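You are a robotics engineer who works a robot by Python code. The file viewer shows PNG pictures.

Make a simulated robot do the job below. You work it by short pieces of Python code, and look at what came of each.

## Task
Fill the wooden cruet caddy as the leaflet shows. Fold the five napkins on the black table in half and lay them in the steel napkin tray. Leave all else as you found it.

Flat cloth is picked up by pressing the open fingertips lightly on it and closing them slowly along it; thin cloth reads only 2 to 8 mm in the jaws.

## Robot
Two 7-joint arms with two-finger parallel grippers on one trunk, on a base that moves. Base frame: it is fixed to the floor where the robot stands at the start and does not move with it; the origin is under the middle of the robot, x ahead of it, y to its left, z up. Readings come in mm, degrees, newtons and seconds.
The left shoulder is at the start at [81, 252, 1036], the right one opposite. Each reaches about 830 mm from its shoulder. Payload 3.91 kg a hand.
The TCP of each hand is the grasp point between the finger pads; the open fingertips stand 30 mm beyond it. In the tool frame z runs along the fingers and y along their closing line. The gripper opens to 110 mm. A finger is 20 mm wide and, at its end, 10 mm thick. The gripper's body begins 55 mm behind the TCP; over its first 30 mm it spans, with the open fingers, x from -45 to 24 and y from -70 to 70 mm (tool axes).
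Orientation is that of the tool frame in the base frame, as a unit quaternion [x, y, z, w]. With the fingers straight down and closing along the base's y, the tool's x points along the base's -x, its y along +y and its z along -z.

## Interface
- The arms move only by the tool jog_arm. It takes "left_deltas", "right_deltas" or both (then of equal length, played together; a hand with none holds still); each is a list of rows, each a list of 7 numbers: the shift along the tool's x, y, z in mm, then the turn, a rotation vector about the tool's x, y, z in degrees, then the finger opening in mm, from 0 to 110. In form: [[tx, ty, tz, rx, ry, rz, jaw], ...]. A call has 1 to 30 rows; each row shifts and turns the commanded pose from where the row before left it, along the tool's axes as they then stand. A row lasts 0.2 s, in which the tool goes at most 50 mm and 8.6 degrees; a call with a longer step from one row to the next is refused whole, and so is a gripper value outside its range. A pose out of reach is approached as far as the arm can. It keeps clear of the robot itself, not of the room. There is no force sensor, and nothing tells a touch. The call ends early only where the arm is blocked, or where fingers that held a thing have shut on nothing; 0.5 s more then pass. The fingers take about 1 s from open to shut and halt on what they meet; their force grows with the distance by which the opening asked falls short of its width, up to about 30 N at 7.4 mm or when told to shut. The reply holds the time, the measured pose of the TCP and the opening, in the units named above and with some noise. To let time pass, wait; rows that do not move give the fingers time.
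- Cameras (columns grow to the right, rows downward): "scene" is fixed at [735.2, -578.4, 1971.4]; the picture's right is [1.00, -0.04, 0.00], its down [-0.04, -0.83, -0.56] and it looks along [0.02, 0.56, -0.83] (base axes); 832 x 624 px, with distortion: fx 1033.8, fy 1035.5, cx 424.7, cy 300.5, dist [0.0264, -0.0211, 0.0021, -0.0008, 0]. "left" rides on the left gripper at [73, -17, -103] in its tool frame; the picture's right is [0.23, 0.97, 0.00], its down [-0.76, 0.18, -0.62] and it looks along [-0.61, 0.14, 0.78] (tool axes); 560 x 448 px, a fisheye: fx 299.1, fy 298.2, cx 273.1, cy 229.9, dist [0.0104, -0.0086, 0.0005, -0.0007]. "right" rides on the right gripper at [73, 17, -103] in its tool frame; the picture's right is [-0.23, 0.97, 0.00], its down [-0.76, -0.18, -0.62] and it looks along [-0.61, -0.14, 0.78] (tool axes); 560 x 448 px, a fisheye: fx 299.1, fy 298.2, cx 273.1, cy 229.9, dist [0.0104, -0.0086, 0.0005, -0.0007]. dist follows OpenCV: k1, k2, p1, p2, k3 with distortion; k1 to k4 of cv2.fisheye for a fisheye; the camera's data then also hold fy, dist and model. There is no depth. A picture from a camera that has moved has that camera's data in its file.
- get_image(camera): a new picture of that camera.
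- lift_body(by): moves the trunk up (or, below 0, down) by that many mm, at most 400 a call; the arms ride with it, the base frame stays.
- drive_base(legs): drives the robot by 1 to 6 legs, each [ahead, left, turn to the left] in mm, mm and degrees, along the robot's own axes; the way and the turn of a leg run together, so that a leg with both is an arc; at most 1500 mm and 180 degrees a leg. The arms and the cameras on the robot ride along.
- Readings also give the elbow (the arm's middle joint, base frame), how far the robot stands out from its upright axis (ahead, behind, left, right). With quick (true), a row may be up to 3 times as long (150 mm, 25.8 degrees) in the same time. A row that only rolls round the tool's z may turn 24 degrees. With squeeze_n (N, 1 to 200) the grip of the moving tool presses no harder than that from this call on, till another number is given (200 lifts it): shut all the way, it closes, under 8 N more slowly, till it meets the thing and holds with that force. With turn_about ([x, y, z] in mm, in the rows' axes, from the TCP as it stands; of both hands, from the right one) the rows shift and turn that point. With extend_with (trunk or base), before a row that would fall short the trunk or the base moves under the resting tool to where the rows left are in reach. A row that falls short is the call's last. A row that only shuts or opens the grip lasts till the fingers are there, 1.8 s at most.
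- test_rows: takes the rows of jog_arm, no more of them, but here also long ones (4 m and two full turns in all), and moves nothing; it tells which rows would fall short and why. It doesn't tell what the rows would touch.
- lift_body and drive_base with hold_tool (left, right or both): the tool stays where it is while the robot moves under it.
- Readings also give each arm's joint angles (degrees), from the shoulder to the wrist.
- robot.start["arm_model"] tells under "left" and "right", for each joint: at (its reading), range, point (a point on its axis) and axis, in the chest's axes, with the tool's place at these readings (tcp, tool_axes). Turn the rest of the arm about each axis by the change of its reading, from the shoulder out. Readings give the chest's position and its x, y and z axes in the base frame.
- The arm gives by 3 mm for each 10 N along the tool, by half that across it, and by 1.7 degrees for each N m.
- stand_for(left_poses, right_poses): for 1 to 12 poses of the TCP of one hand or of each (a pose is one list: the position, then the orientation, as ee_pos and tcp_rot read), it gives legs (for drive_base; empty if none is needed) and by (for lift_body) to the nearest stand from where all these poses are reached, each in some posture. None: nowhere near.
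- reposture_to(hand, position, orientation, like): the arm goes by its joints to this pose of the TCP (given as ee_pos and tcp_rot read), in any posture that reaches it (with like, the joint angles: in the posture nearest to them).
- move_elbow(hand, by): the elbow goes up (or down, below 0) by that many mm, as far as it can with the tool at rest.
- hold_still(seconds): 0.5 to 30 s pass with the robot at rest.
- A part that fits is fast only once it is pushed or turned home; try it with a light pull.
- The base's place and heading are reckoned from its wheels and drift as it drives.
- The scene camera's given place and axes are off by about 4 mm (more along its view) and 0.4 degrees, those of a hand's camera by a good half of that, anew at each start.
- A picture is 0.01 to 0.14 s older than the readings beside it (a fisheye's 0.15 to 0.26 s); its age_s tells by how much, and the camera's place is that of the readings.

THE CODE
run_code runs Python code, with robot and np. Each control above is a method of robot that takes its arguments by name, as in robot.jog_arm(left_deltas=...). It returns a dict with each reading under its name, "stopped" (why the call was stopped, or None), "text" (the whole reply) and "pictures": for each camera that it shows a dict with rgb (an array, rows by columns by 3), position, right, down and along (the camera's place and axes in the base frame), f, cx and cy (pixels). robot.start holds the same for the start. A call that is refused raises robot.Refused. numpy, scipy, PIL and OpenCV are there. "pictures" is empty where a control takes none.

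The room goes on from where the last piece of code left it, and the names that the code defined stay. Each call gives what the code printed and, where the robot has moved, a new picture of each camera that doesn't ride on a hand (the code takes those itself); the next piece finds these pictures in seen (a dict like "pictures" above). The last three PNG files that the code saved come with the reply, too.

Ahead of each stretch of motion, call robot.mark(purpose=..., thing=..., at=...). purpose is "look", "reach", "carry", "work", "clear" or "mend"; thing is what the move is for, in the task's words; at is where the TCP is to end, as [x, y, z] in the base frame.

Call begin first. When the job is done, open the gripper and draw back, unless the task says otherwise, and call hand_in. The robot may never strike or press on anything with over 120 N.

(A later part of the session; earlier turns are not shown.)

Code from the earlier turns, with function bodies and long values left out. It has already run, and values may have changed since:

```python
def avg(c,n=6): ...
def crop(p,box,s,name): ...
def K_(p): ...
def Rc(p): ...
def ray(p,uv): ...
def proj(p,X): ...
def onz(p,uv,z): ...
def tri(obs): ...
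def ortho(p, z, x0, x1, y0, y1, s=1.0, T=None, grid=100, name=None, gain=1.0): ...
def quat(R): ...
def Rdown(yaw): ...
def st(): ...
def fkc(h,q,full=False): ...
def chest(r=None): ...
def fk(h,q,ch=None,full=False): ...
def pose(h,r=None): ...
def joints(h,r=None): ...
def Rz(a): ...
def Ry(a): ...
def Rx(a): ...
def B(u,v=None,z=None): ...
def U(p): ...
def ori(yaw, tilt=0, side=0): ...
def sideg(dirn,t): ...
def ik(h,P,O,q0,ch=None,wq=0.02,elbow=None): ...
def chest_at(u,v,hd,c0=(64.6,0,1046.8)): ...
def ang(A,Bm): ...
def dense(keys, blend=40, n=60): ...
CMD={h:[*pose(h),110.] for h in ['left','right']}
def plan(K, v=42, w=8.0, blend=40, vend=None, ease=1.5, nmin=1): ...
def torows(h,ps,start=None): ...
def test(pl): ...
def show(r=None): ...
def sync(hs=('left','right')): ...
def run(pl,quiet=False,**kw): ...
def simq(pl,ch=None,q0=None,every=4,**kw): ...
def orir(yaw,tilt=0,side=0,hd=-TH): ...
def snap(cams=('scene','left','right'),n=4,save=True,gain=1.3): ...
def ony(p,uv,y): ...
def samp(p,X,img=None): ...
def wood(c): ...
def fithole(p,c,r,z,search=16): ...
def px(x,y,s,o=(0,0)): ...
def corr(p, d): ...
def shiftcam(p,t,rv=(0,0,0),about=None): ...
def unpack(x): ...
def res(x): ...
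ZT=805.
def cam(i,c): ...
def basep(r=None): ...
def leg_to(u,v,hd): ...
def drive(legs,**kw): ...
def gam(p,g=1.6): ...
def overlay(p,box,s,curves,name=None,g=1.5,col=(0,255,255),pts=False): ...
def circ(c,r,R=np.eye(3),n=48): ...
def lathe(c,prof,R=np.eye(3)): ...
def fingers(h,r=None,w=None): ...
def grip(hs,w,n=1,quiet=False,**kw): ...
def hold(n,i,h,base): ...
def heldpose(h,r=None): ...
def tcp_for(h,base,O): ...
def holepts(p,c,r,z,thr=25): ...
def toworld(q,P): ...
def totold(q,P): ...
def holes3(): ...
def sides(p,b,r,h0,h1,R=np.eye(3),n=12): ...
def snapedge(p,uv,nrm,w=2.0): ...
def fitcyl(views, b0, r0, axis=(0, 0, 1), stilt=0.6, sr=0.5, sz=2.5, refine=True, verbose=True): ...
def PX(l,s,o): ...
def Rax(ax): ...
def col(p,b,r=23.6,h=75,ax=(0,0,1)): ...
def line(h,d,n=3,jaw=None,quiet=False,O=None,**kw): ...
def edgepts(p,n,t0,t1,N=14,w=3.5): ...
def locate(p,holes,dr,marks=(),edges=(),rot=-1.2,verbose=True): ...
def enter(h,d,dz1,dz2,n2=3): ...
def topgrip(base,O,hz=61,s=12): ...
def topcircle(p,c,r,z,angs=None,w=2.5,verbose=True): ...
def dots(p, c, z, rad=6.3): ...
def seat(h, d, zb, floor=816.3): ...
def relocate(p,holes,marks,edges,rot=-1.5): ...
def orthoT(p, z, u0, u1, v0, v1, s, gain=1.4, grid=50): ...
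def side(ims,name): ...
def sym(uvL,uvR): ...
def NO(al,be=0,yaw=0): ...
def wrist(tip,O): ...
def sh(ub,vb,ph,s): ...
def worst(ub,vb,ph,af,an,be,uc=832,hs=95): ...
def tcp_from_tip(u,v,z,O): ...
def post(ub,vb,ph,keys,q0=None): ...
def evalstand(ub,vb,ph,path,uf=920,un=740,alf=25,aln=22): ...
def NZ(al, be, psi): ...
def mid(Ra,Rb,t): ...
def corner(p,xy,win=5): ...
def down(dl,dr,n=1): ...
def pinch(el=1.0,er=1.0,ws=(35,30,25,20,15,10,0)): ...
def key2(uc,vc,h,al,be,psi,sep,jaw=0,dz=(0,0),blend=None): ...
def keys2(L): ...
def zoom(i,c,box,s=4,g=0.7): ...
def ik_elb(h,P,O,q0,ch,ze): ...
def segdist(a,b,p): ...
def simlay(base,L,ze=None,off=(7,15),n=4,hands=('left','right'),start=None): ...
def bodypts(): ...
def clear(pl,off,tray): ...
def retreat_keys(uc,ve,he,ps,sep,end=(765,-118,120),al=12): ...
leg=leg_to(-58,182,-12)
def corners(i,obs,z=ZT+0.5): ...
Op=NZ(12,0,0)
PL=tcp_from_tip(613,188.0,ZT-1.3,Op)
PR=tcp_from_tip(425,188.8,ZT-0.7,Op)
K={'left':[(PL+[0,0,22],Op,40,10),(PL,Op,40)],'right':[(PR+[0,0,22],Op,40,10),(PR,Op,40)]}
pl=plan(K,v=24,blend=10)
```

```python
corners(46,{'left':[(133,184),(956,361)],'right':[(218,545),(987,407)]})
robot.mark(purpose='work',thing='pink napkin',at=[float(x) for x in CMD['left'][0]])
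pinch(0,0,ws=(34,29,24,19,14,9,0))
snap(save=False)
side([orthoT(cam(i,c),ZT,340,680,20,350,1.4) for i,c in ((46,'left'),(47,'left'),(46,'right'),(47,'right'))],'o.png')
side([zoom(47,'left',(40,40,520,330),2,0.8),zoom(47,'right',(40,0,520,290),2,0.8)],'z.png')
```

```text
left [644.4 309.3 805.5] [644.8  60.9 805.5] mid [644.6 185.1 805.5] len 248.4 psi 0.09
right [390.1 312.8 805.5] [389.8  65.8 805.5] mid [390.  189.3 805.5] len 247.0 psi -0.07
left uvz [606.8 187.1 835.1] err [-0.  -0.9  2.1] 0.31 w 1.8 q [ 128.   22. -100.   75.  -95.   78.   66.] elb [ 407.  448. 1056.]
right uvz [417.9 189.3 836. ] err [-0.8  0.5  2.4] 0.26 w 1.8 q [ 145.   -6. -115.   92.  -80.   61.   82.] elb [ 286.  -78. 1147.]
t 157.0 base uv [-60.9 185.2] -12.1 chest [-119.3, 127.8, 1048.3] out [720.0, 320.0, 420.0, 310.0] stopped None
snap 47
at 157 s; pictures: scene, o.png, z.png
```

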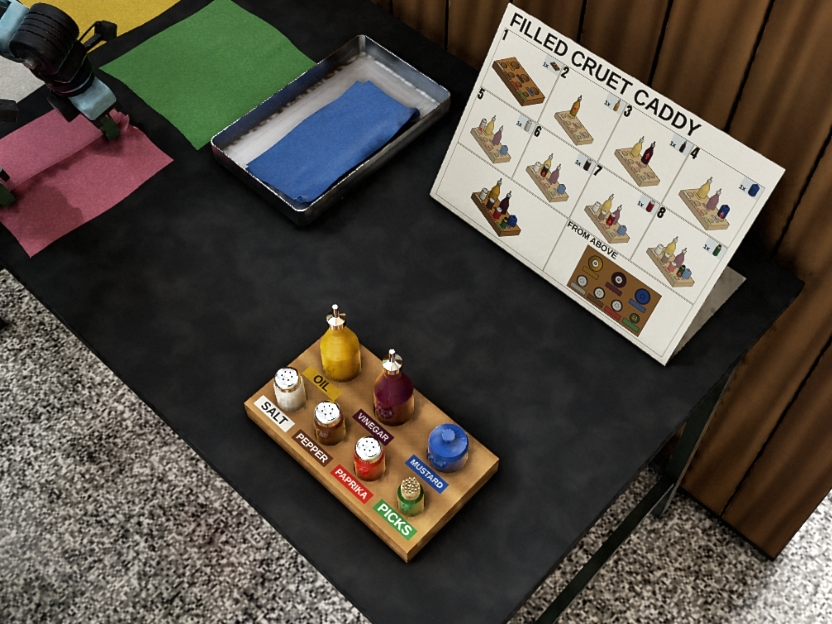

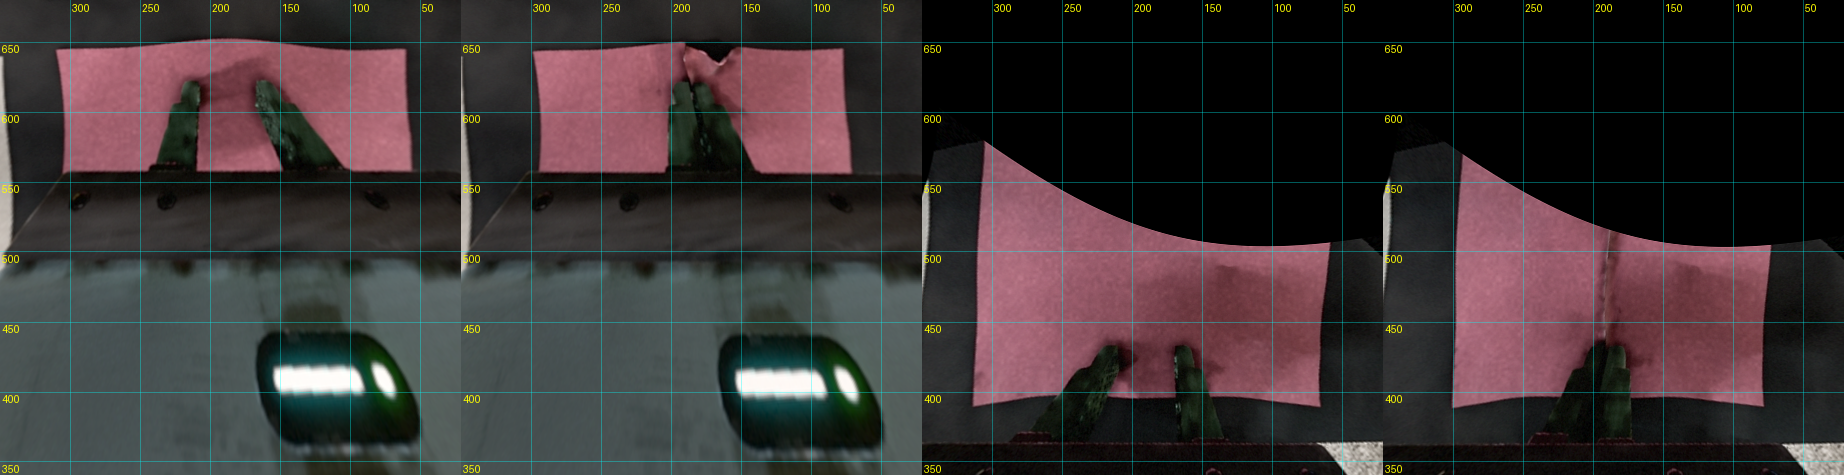

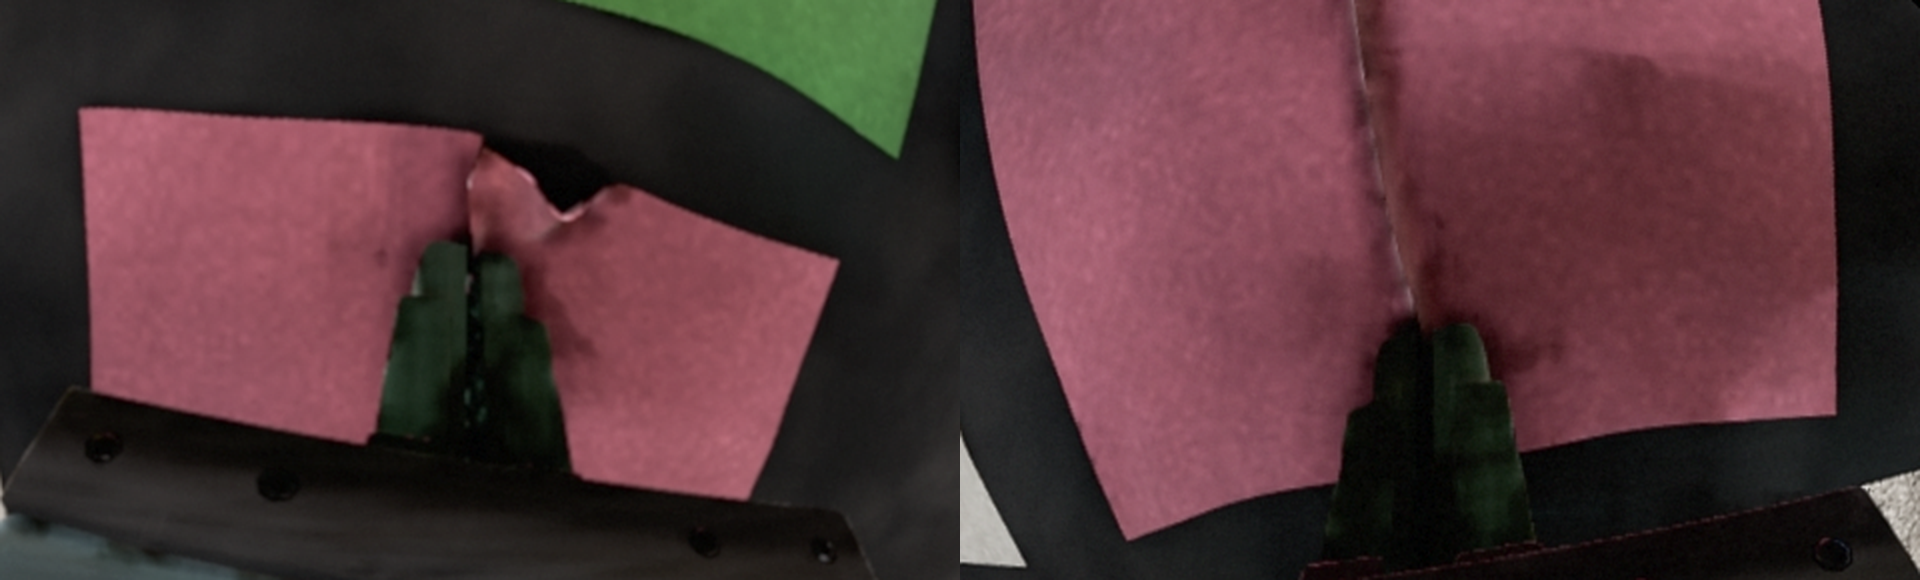

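```python
K=keys2([key2(519,188.4,122,14,0,0,187),key2(585,318,175,23,30,0.3,186)])
pl=plan(K,v=28,blend=50)
ok=test(pl)
if ok:
    robot.mark(purpose='work',thing='pink napkin',at=[float(x) for x in K['left'][-1][0]])
    run(pl)
    snap()
```

```text
11 rows: every row is in reach
left uvz [ 666.5  304.6 1004.4] err [ 0.2 -0.   0.5] 0.24 w 1.8 q [ 146.   21. -108.   66. -104.   98.   45.] elb [ 389.  447. 1147.]
right uvz [ 480.6  303.7 1003.9] err [ 0.2  0.  -0. ] 0.09 w 1.8 q [149.  -8. -99.  77. -78.  50.  82.] elb [ 276.  -63. 1172.]
t 159.7 base uv [-60.9 185.2] -12.1 chest [-118.4, 128.3, 1047.8] out [740.0, 320.0, 420.0, 310.0] stopped None
snap 48
at 160 s; pictures: scene, left.png, right.png
```

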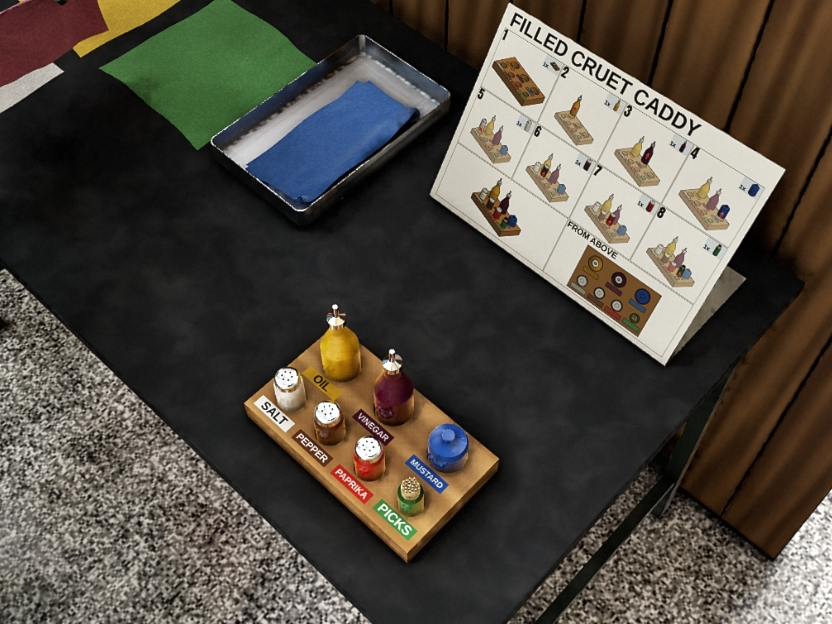

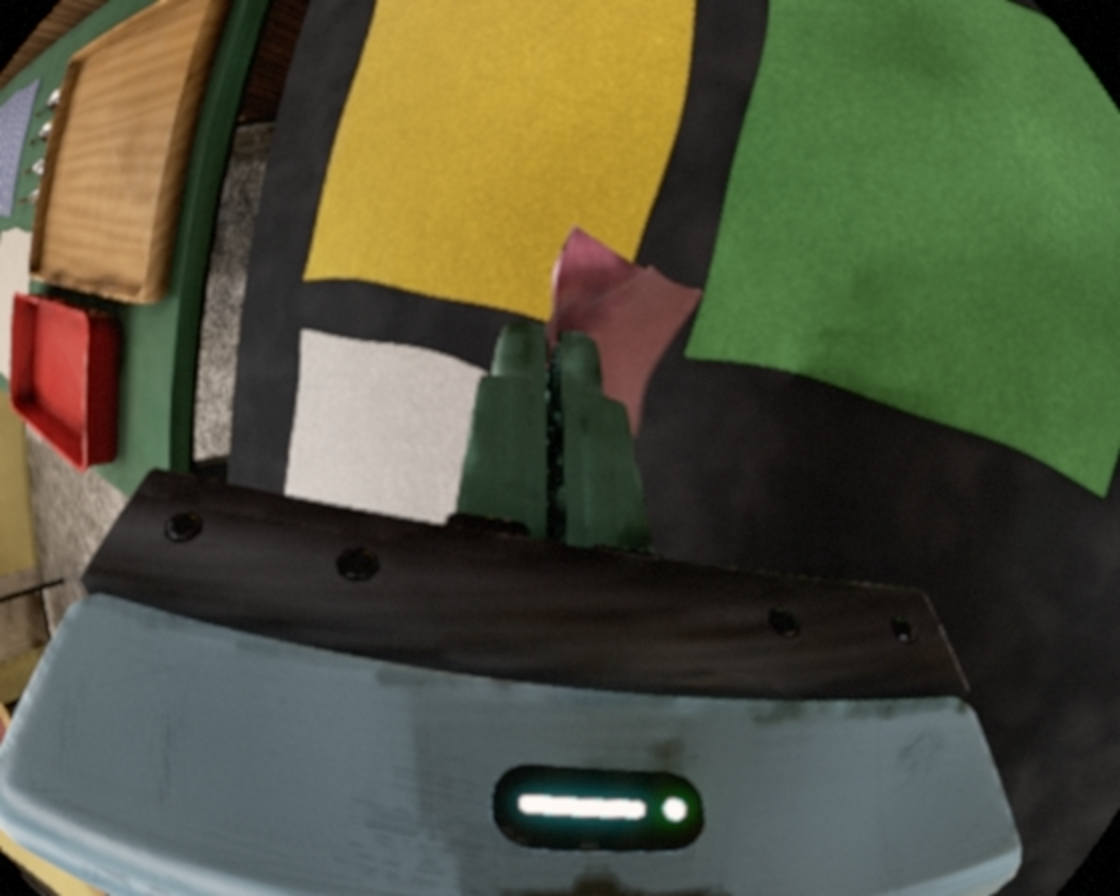

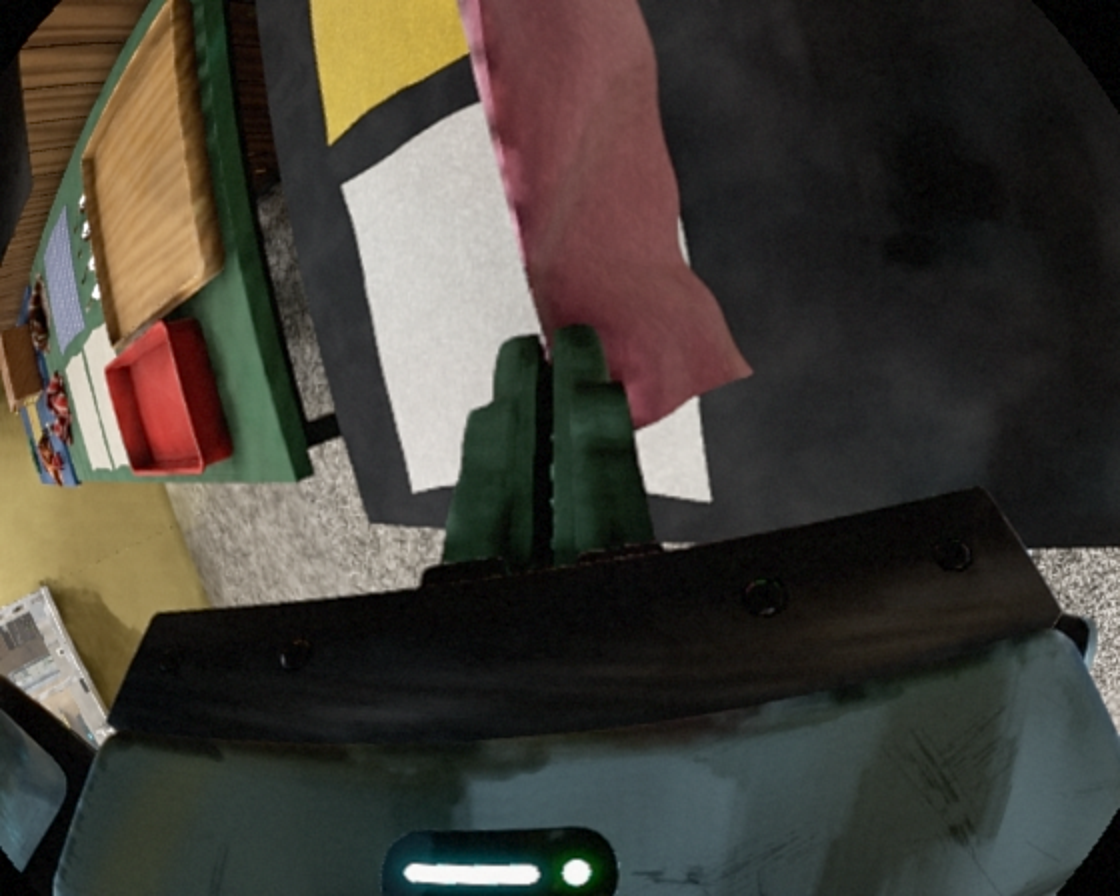

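```python
corners(44,{'right':[(19,490),(260,420)]})
leg=leg_to(185,-108,-12); print(leg)
robot.mark(purpose='carry',thing='pink napkin',at=[float(x) for x in key2(836,-120,18,24,22,0.6,185)['left'][0]])
drive([leg])
snap()
side([orthoT(cam(-1,'left'),842,640,1040,-230,110,1.8),orthoT(cam(-1,'right'),842,640,1040,-230,110,1.8)],'o.png')
```

```text
right [641.6 301.2 805.5] [640.8  50.9 805.5] mid [641.2 176.1 805.5] len 250.2 psi -0.19
[301.7, -235.4, 0.1]
left uvz [ 918.5   13.7 1004.1] err [0. 0. 0.] 0.0 w 1.8 q [ 146.   21. -108.   66. -104.   98.   46.] elb [ 639.  156. 1147.]
right uvz [ 732.4   11.9 1003.8] err [0. 0. 0.] 0.0 w 1.8 q [149.  -8. -99.  77. -78.  50.  82.] elb [ 529. -357. 1172.]
t 163.5 base uv [ 194.  -106.1] -11.6 chest [267.7, 97.4, 1047.5] out [740.0, 320.0, 420.0, 310.0] stopped None
snap 49
at 164 s; pictures: scene, left.png, right.png, o.png
```

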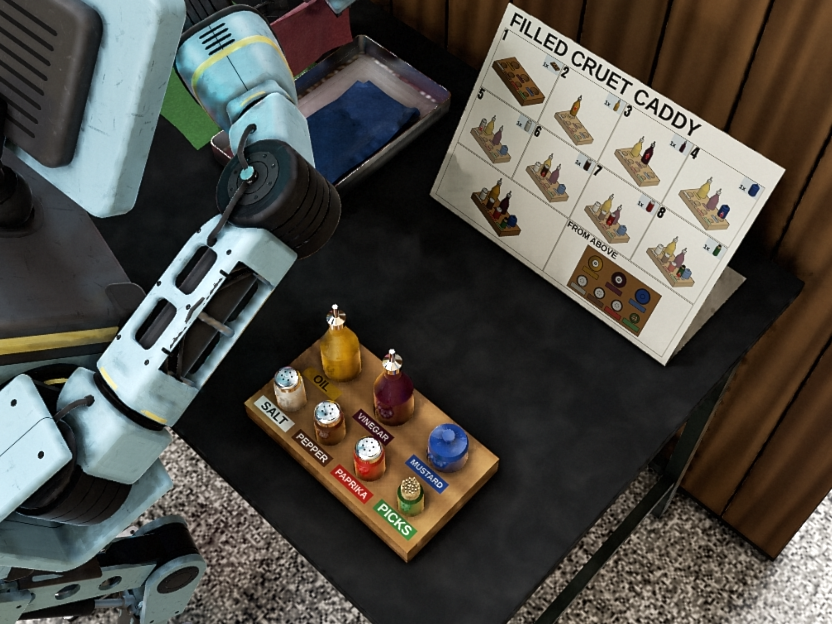

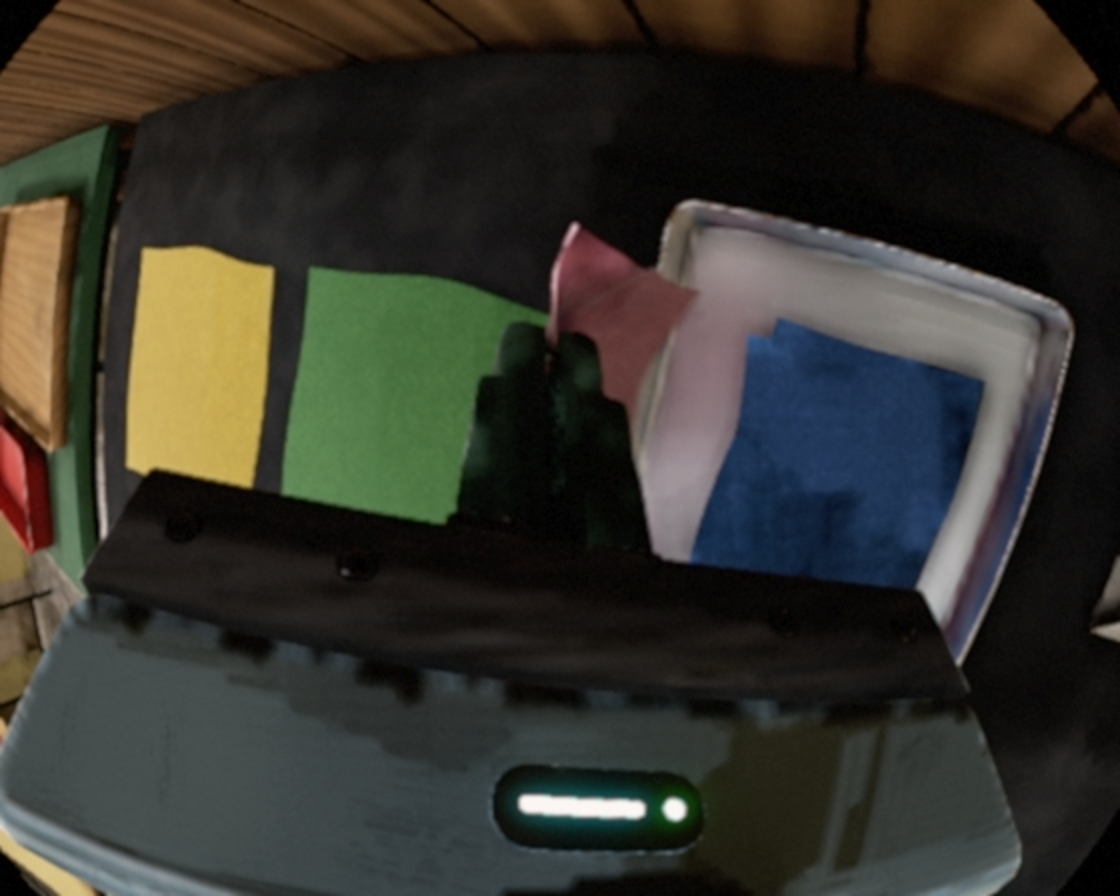

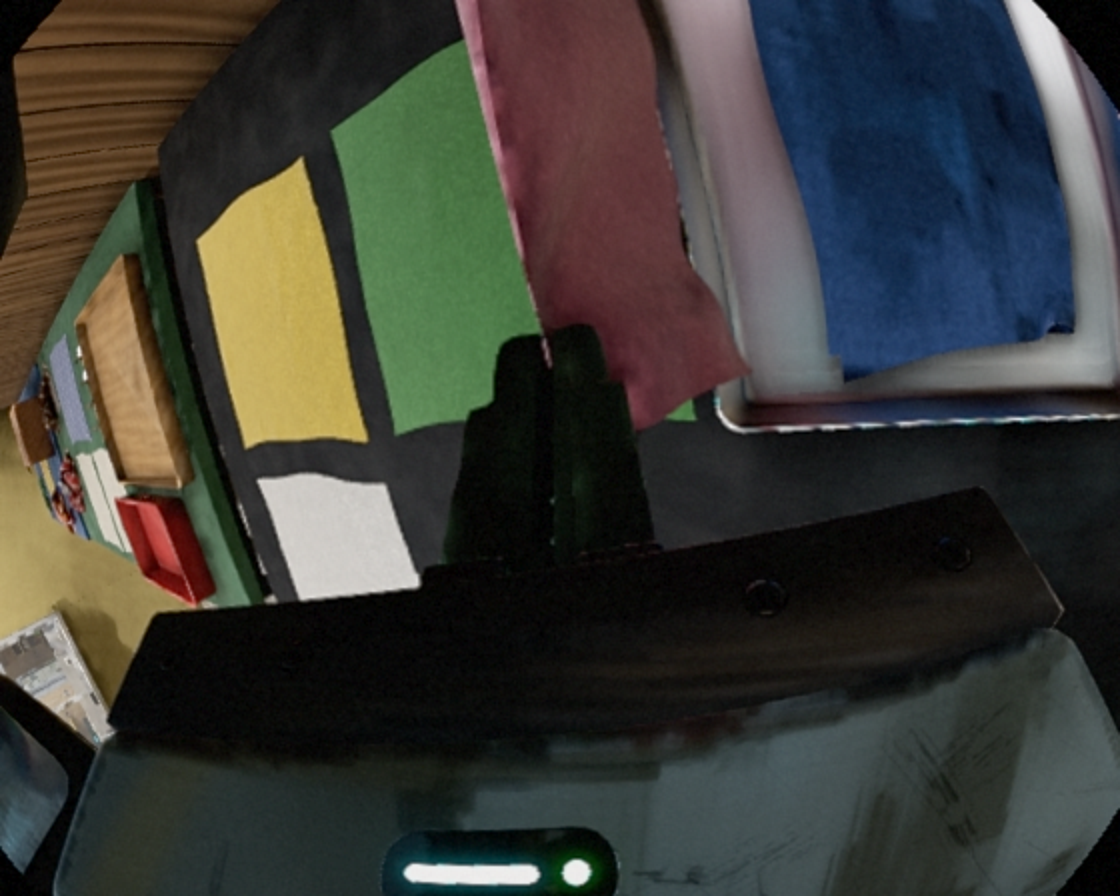

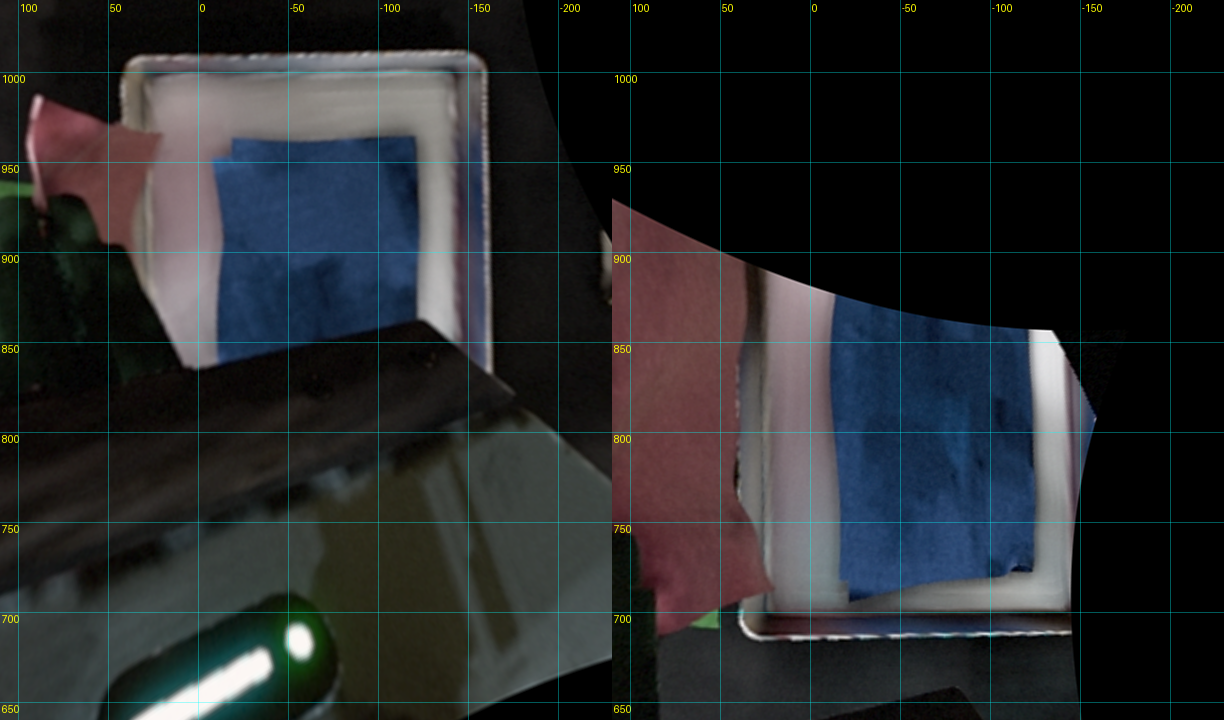

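```python
def lay_keys(uc,vc,ps,st,sep=185,al=24):
    # vc: tray's middle; st: height of the stack
    return [key2(uc,vc+93,122+st*0.3,al,31,ps,sep,blend=18),key2(uc,vc+25,85+st*0.8,al,30,ps,sep,blend=30),key2(uc,vc-10,60+st,al,27,ps,sep,blend=25),
            key2(uc,vc-40,35+st,al,24,ps,sep,blend=15),key2(uc,vc-55,15+st,al,22,ps,sep)]
uc,vc,ps,stk=842,-60.5,1.0,6
L=lay_keys(uc,vc,ps,stk)
pl=plan(keys2(L),v=20,blend=25)
for P,R,j in pl['left']: print(np.round(U(P+R[:,2]*30)-[0,0,ZT]),end=' ')
print()
ok=test(pl); clear(pl,(10,25),(687,1010,-161,41))
simlay((194,-106.1,-11.6),L[-1:],off=(10,22),n=12)
```

```text
[931.  28. 169.] [932.  31. 151.] [934.  32. 132.] [934.  20. 117.] [934.   2. 108.] [934. -15.  99.] [934. -33.  89.] [934. -50.  79.] [934. -67.  67.] [934. -83.  54.] [934. -98.  41.] [ 934. -110.   26.] [ 934. -114.   21.] 
13 rows: every row is in reach
left leaflet 24 rim 20 lowest body 852
right leaflet 133 rim 17 lowest body 852
left q [ 129.    2. -108.   47. -106.   85.   55.] e 0.0 wd 610 elb [ 647.   41. 1055.] axis-to-spout 349
right q [ 142.    7. -116.   96.  -96.   39.   87.] e 0.0 wd 473 elb [ 534. -450. 1129.] axis-to-spout 117
at 164 s; pictures: scene
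```

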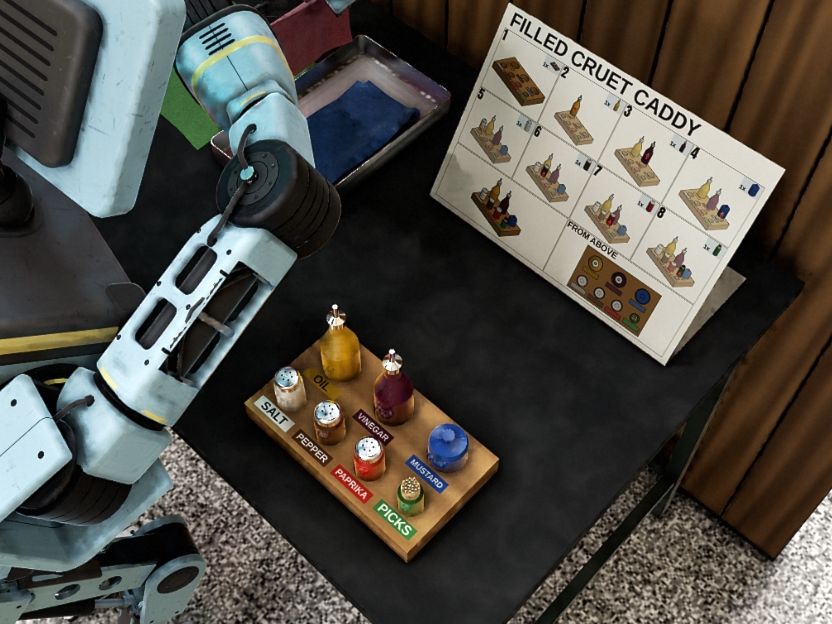

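```python
def lay_keys(uc,vc,ps,st,sep=185,al=24):
    return [key2(uc,vc+90,120+st*0.3,al,31,ps,sep,blend=16),key2(uc,vc+25,85+st*0.8,al,30,ps,sep,blend=30),key2(uc,vc-10,60+st,al,27,ps,sep,blend=25),
            key2(uc,vc-40,35+st,al,24,ps,sep,blend=15),key2(uc,vc-55,15+st,al,22,ps,sep)]
L=lay_keys(uc,vc,ps,stk)
pl=plan(keys2(L),v=20,blend=25)
robot.mark(purpose='carry',thing='pink napkin',at=[float(x) for x in L[-1]['left'][0]])
run(pl); snap()
side([orthoT(cam(-1,'left'),812,660,1020,-190,60,2.2,gain=2.0),orthoT(cam(-1,'right'),812,660,1020,-190,60,2.2,gain=2.0)],'o.png')
```

```text
left uvz [ 923.  -124.4  850.9] err [ 0.5 -0.  -0.5] 0.47 w 1.8 q [ 128.    2. -107.   48. -108.   86.   56.] elb [ 649.   42. 1054.]
right uvz [ 737.5 -127.7  851.1] err [ 0.  -0.1 -0.3] 0.21 w 1.8 q [ 142.    7. -116.   96.  -96.   39.   88.] elb [ 535. -449. 1131.]
t 167.3 base uv [ 194.2 -106.3] -11.6 chest [267.7, 97.7, 1048.2] out [770.0, 320.0, 320.0, 330.0] stopped None
snap 50
at 167 s; pictures: scene, left.png, right.png, o.png
```

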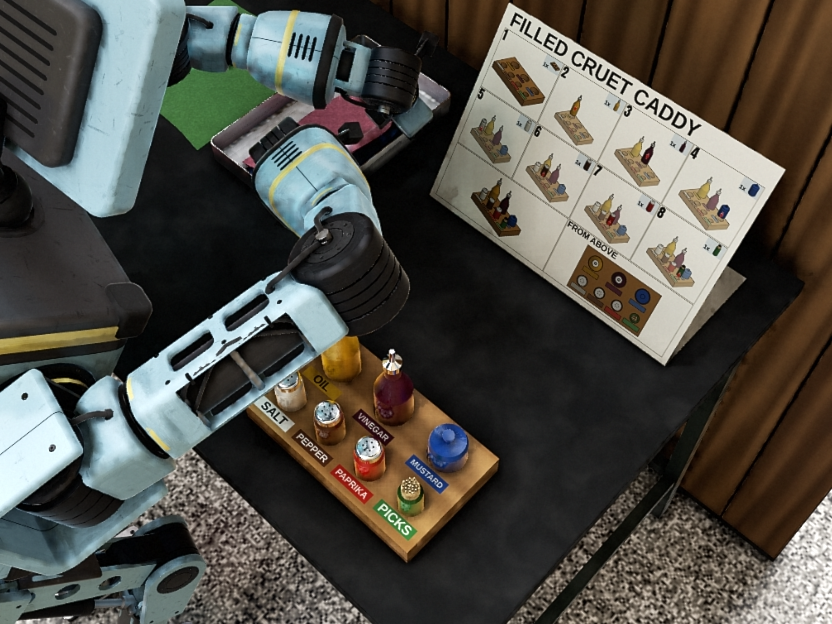

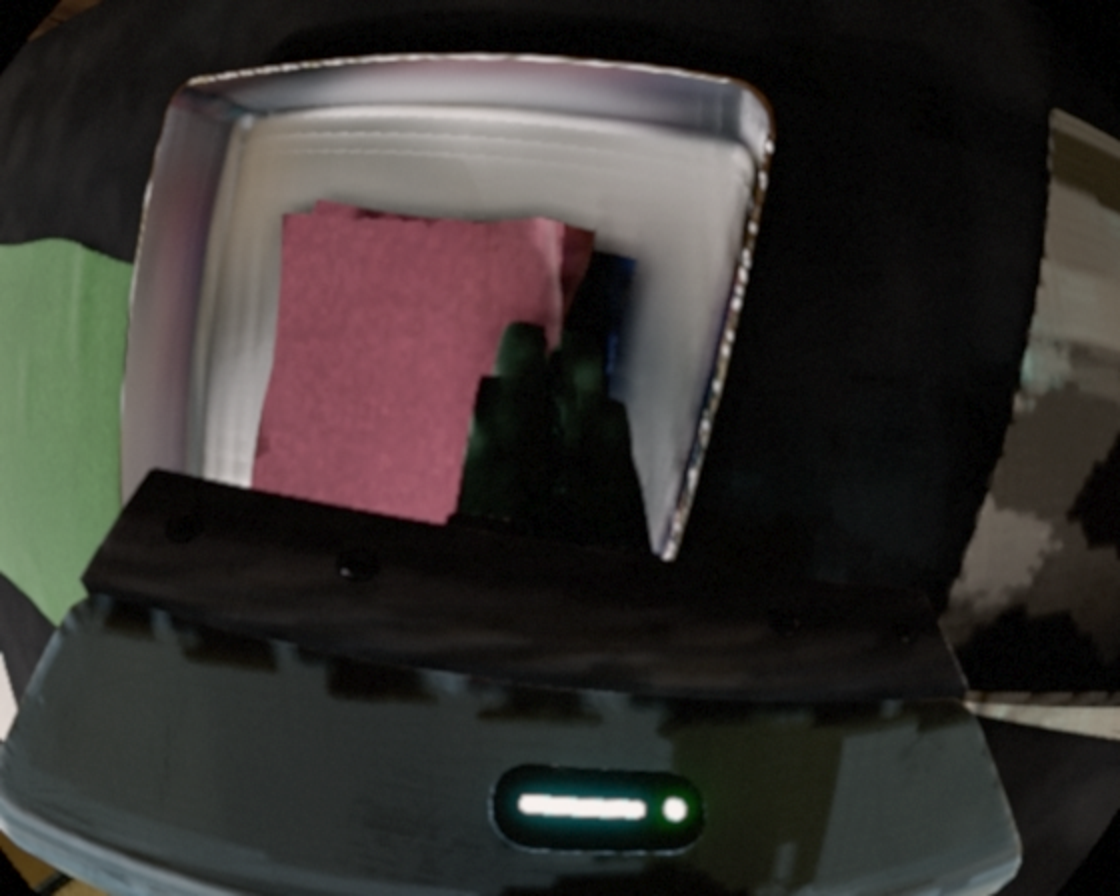

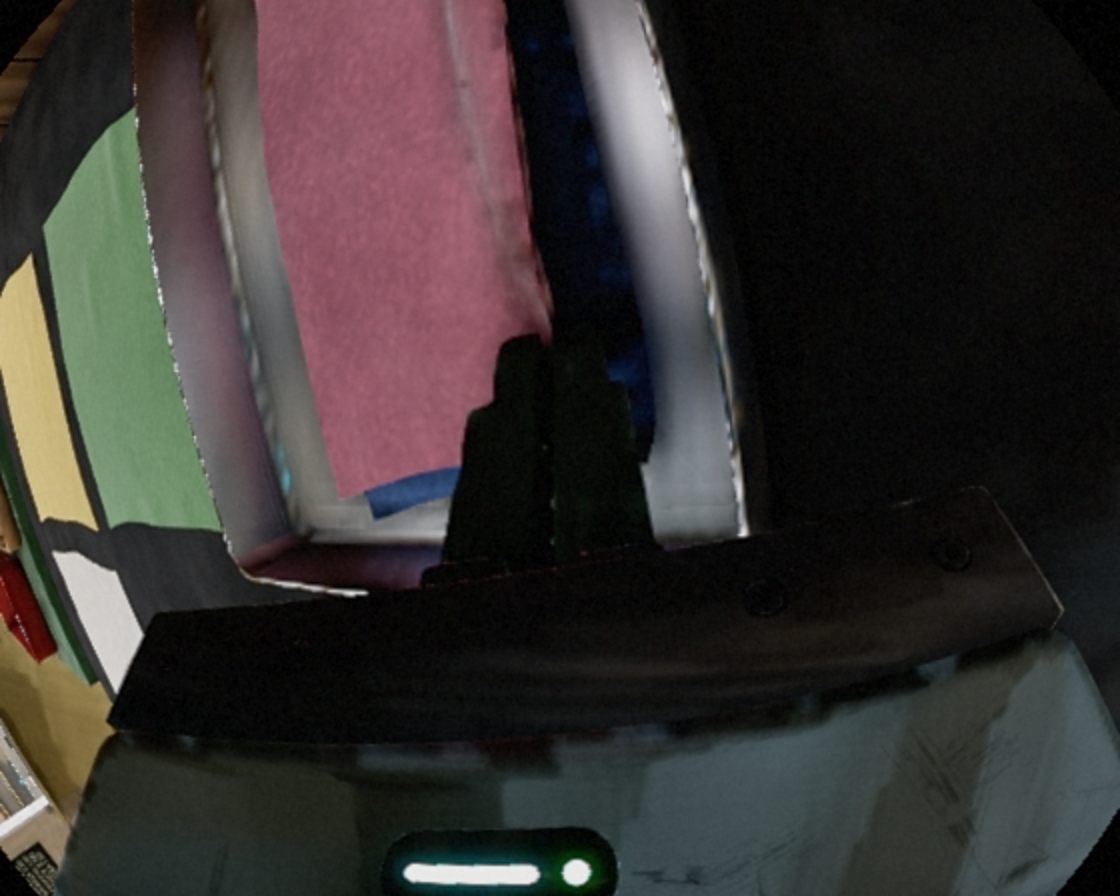

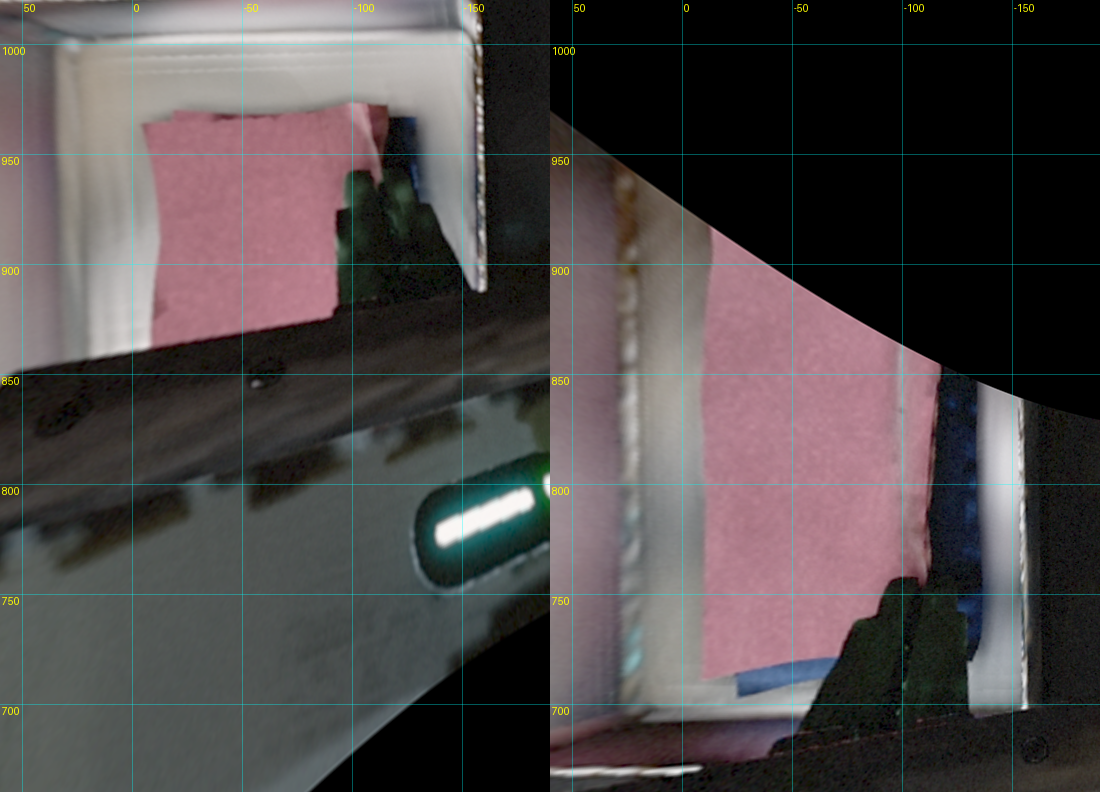

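```python
Lr=retreat_keys(uc,vc-55,15+stk,ps,185,end=(772,-110,120))
robot.mark(purpose='clear',thing='pink napkin',at=[float(x) for x in Lr[-1]['left'][0]])
grip(['left','right'],17,quiet=True)
pl=plan(keys2(Lr),v=30,blend=25)
clear(pl,(10,25),(687,1010,-161,41))
run(pl); snap()
side([orthoT(cam(-1,'left'),812,660,1020,-190,60,2.2,gain=1.6),orthoT(cam(-1,'right'),812,660,1020,-190,60,2.2,gain=1.6)],'o.png')
```

```text
left leaflet 26 rim 13 lowest body 862
right leaflet 139 rim 10 lowest body 862
left uvz [ 859.5 -109.9  954.5] err [-0.2  0.1  0.2] 0.16 w 38.9 q [136.  20. -93.  71. -90.  90.  62.] elb [ 651.  147. 1106.]
right uvz [ 671.6 -109.7  954.3] err [-0.2  0.3 -0. ] 0.22 w 40.7 q [ 155.   -2. -106.   90.  -70.   72.   75.] elb [ 514. -388. 1201.]
t 169.7 base uv [ 194.2 -106.3] -11.6 chest [267.6, 97.8, 1047.0] out [720.0, 320.0, 410.0, 310.0] stopped None
snap 51
at 170 s; pictures: scene, left.png, right.png, o.png
```

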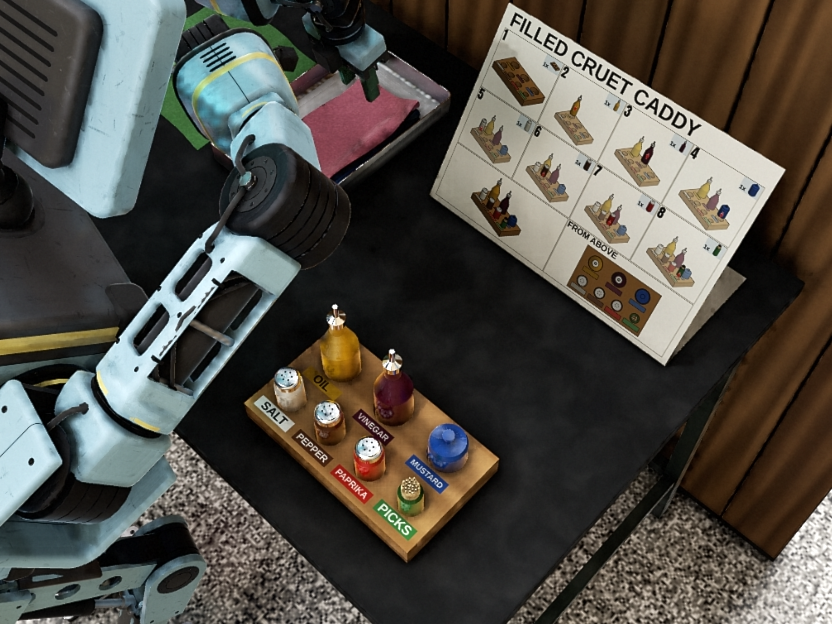

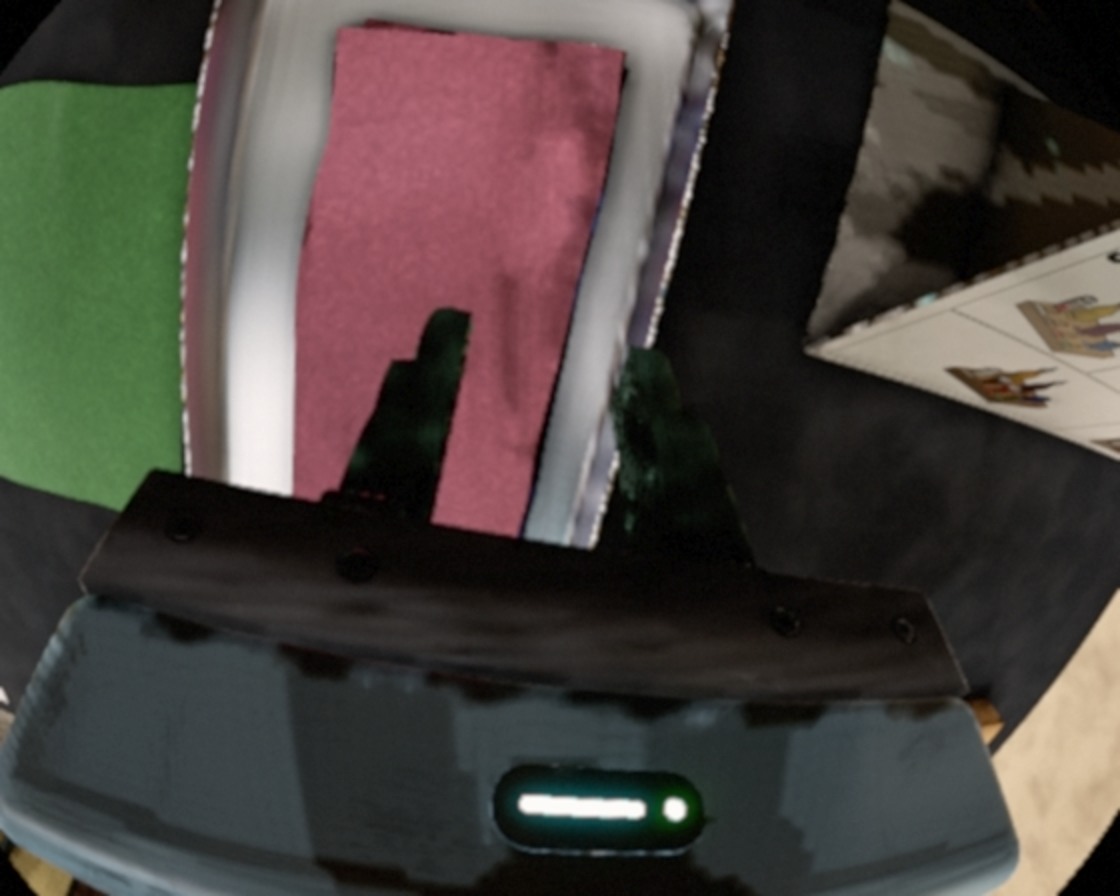

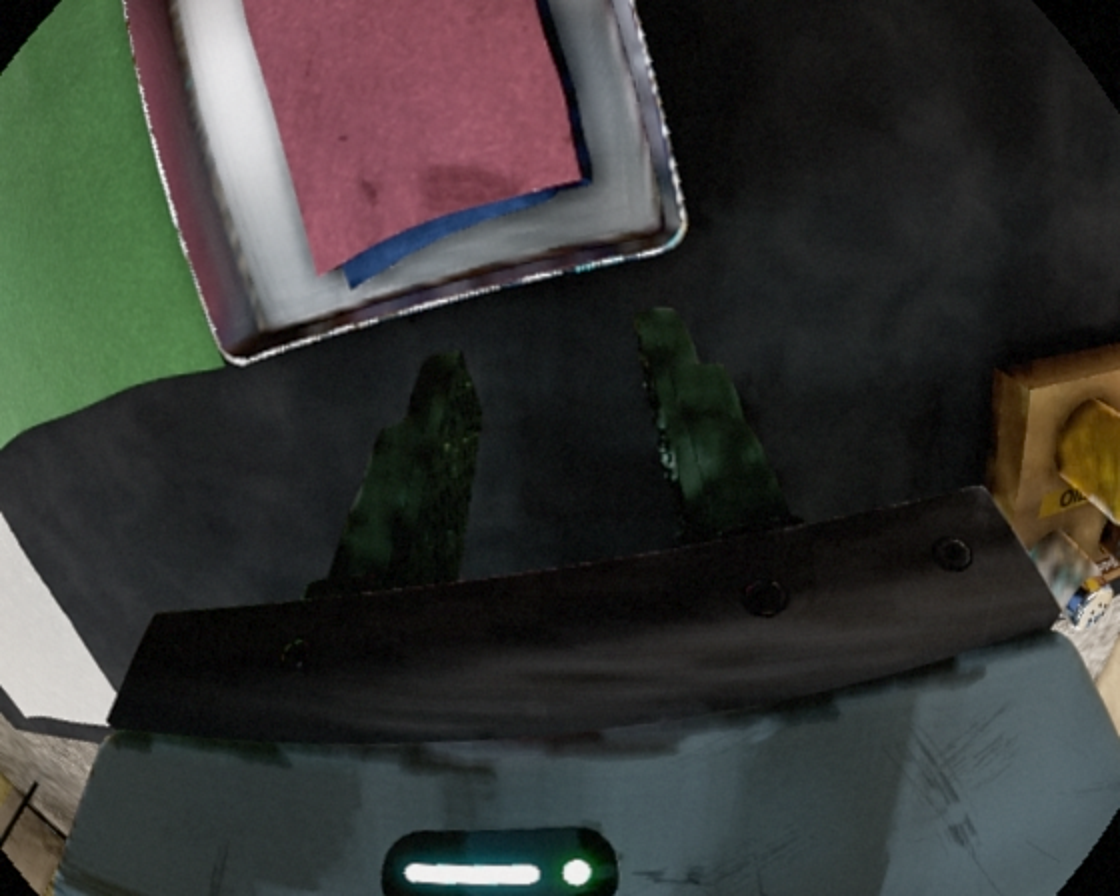

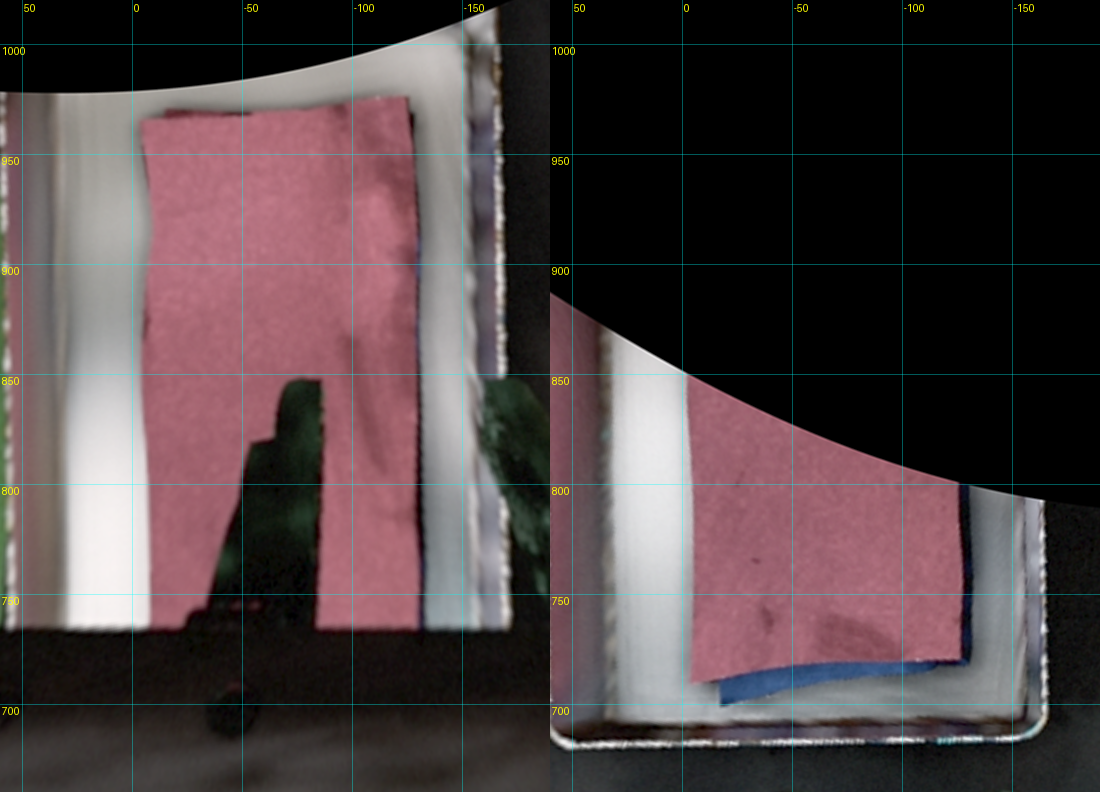

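```python
side([zoom(50,'right',(130,150,260,280),5,0.6),zoom(51,'right',(120,50,250,180),5,0.7),zoom(49,'right',(290,110,400,230),5,0.6)],'z.png')
```

```text
at 170 s; pictures: z.png
```

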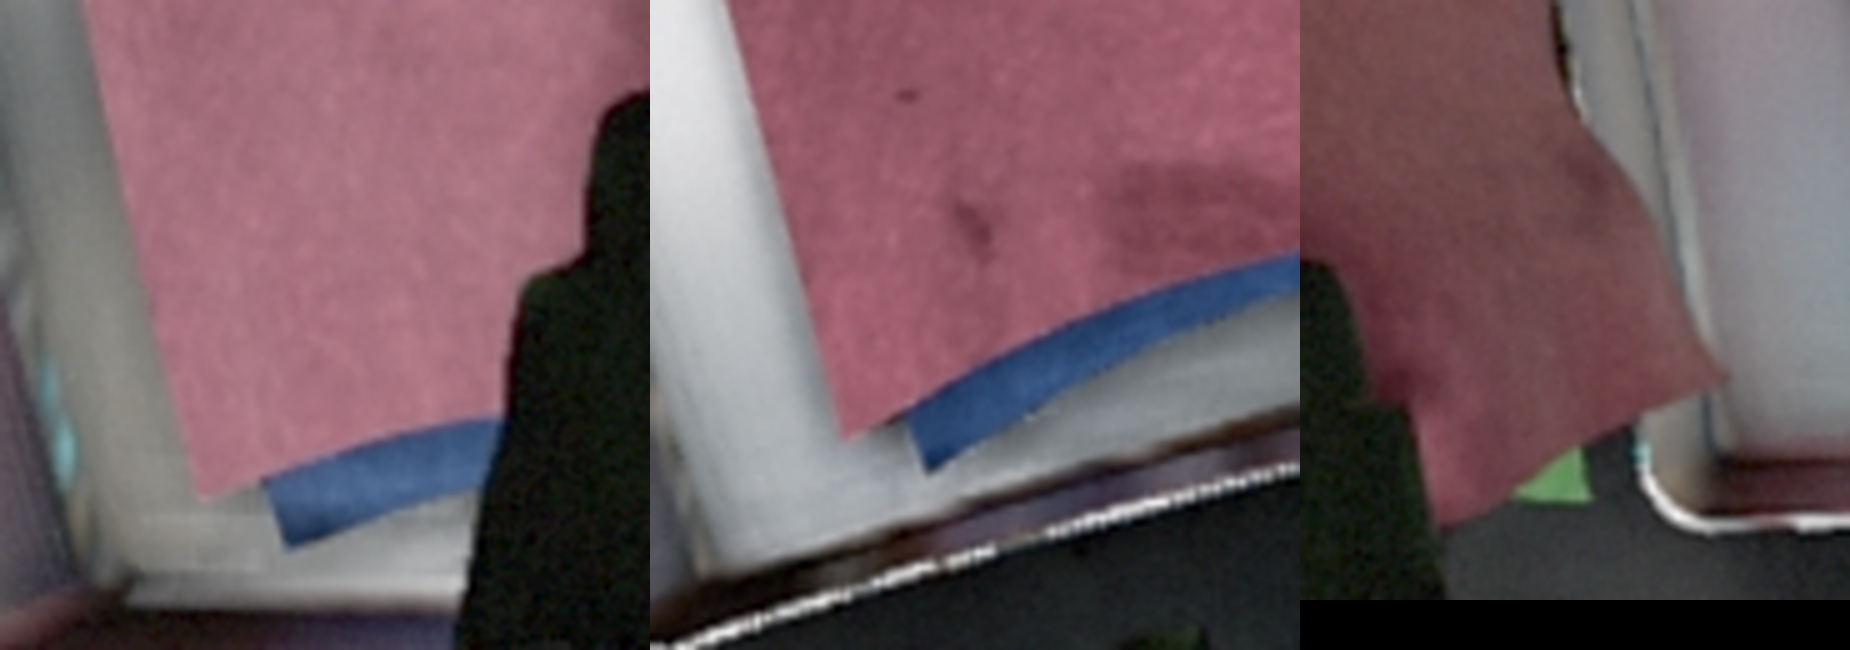

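```python
corners(48,{'right':[(412,493),(711,501)]}); corners(48,{'left':[(303,280),(686,356)]}); corners(48,{'left':[(686,356),(1106,495)]})
corners(49,{'left':[(143,249),(273,267)],'right':[(246,448),(368,442)]}); corners(49,{'left':[(310,267),(310,267)],'right':[(396,434),(695,420)]})
leg=leg_to(-63,480,-12); print(leg)
robot.mark(purpose='reach',thing='white napkin',at=[float(x) for x in B(611,478,835)])
drive([leg])
snap()
```

```text
right [382.7 607.1 805.5] [383.3 354.5 805.5] mid [383.  480.8 805.5] len 252.6 psi 0.14
left [676.2 606.1 805.5] [681.4 316.9 805.5] mid [678.8 461.5 805.5] len 289.3 psi 1.05
left [681.4 316.9 805.5] [680.8  66.1 805.5] mid [681.1 191.5 805.5] len 250.8 psi -0.15
left [932.  596.1 805.5] [931.7 354.3 805.5] mid [931.8 475.2 805.5] len 241.8 psi -0.08
right [675.5 615.8 805.5] [676.3 360.2 805.5] mid [675.9 488.  805.5] len 255.7 psi 0.19
left [936.5 310.5 805.5] [936.5 310.5 805.5] mid [936.5 310.5 805.5] len 0.0 psi -0.00
right [680.8 319.9 805.5] [681.2  66.2 805.5] mid [681.  193.  805.5] len 253.7 psi 0.08
[-371.7, 521.3, -0.4]
left uvz [598.1 474.3 954.2] err [0. 0. 0.] 0.0 w 38.9 q [136.  20. -93.  71. -90.  90.  62.] elb [ 389.  730. 1106.]
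right uvz [409.7 473.8 954.2] err [0. 0. 0.] 0.0 w 40.7 q [ 155.   -2. -106.   90.  -70.   72.   75.] elb [ 252.  196. 1201.]
t 174.9 base uv [-67.8 478.7] -11.6 chest [-328.9, 327.0, 1046.9] out [720.0, 320.0, 410.0, 310.0] stopped None
snap 52
at 175 s; pictures: scene, left.png, right.png
```

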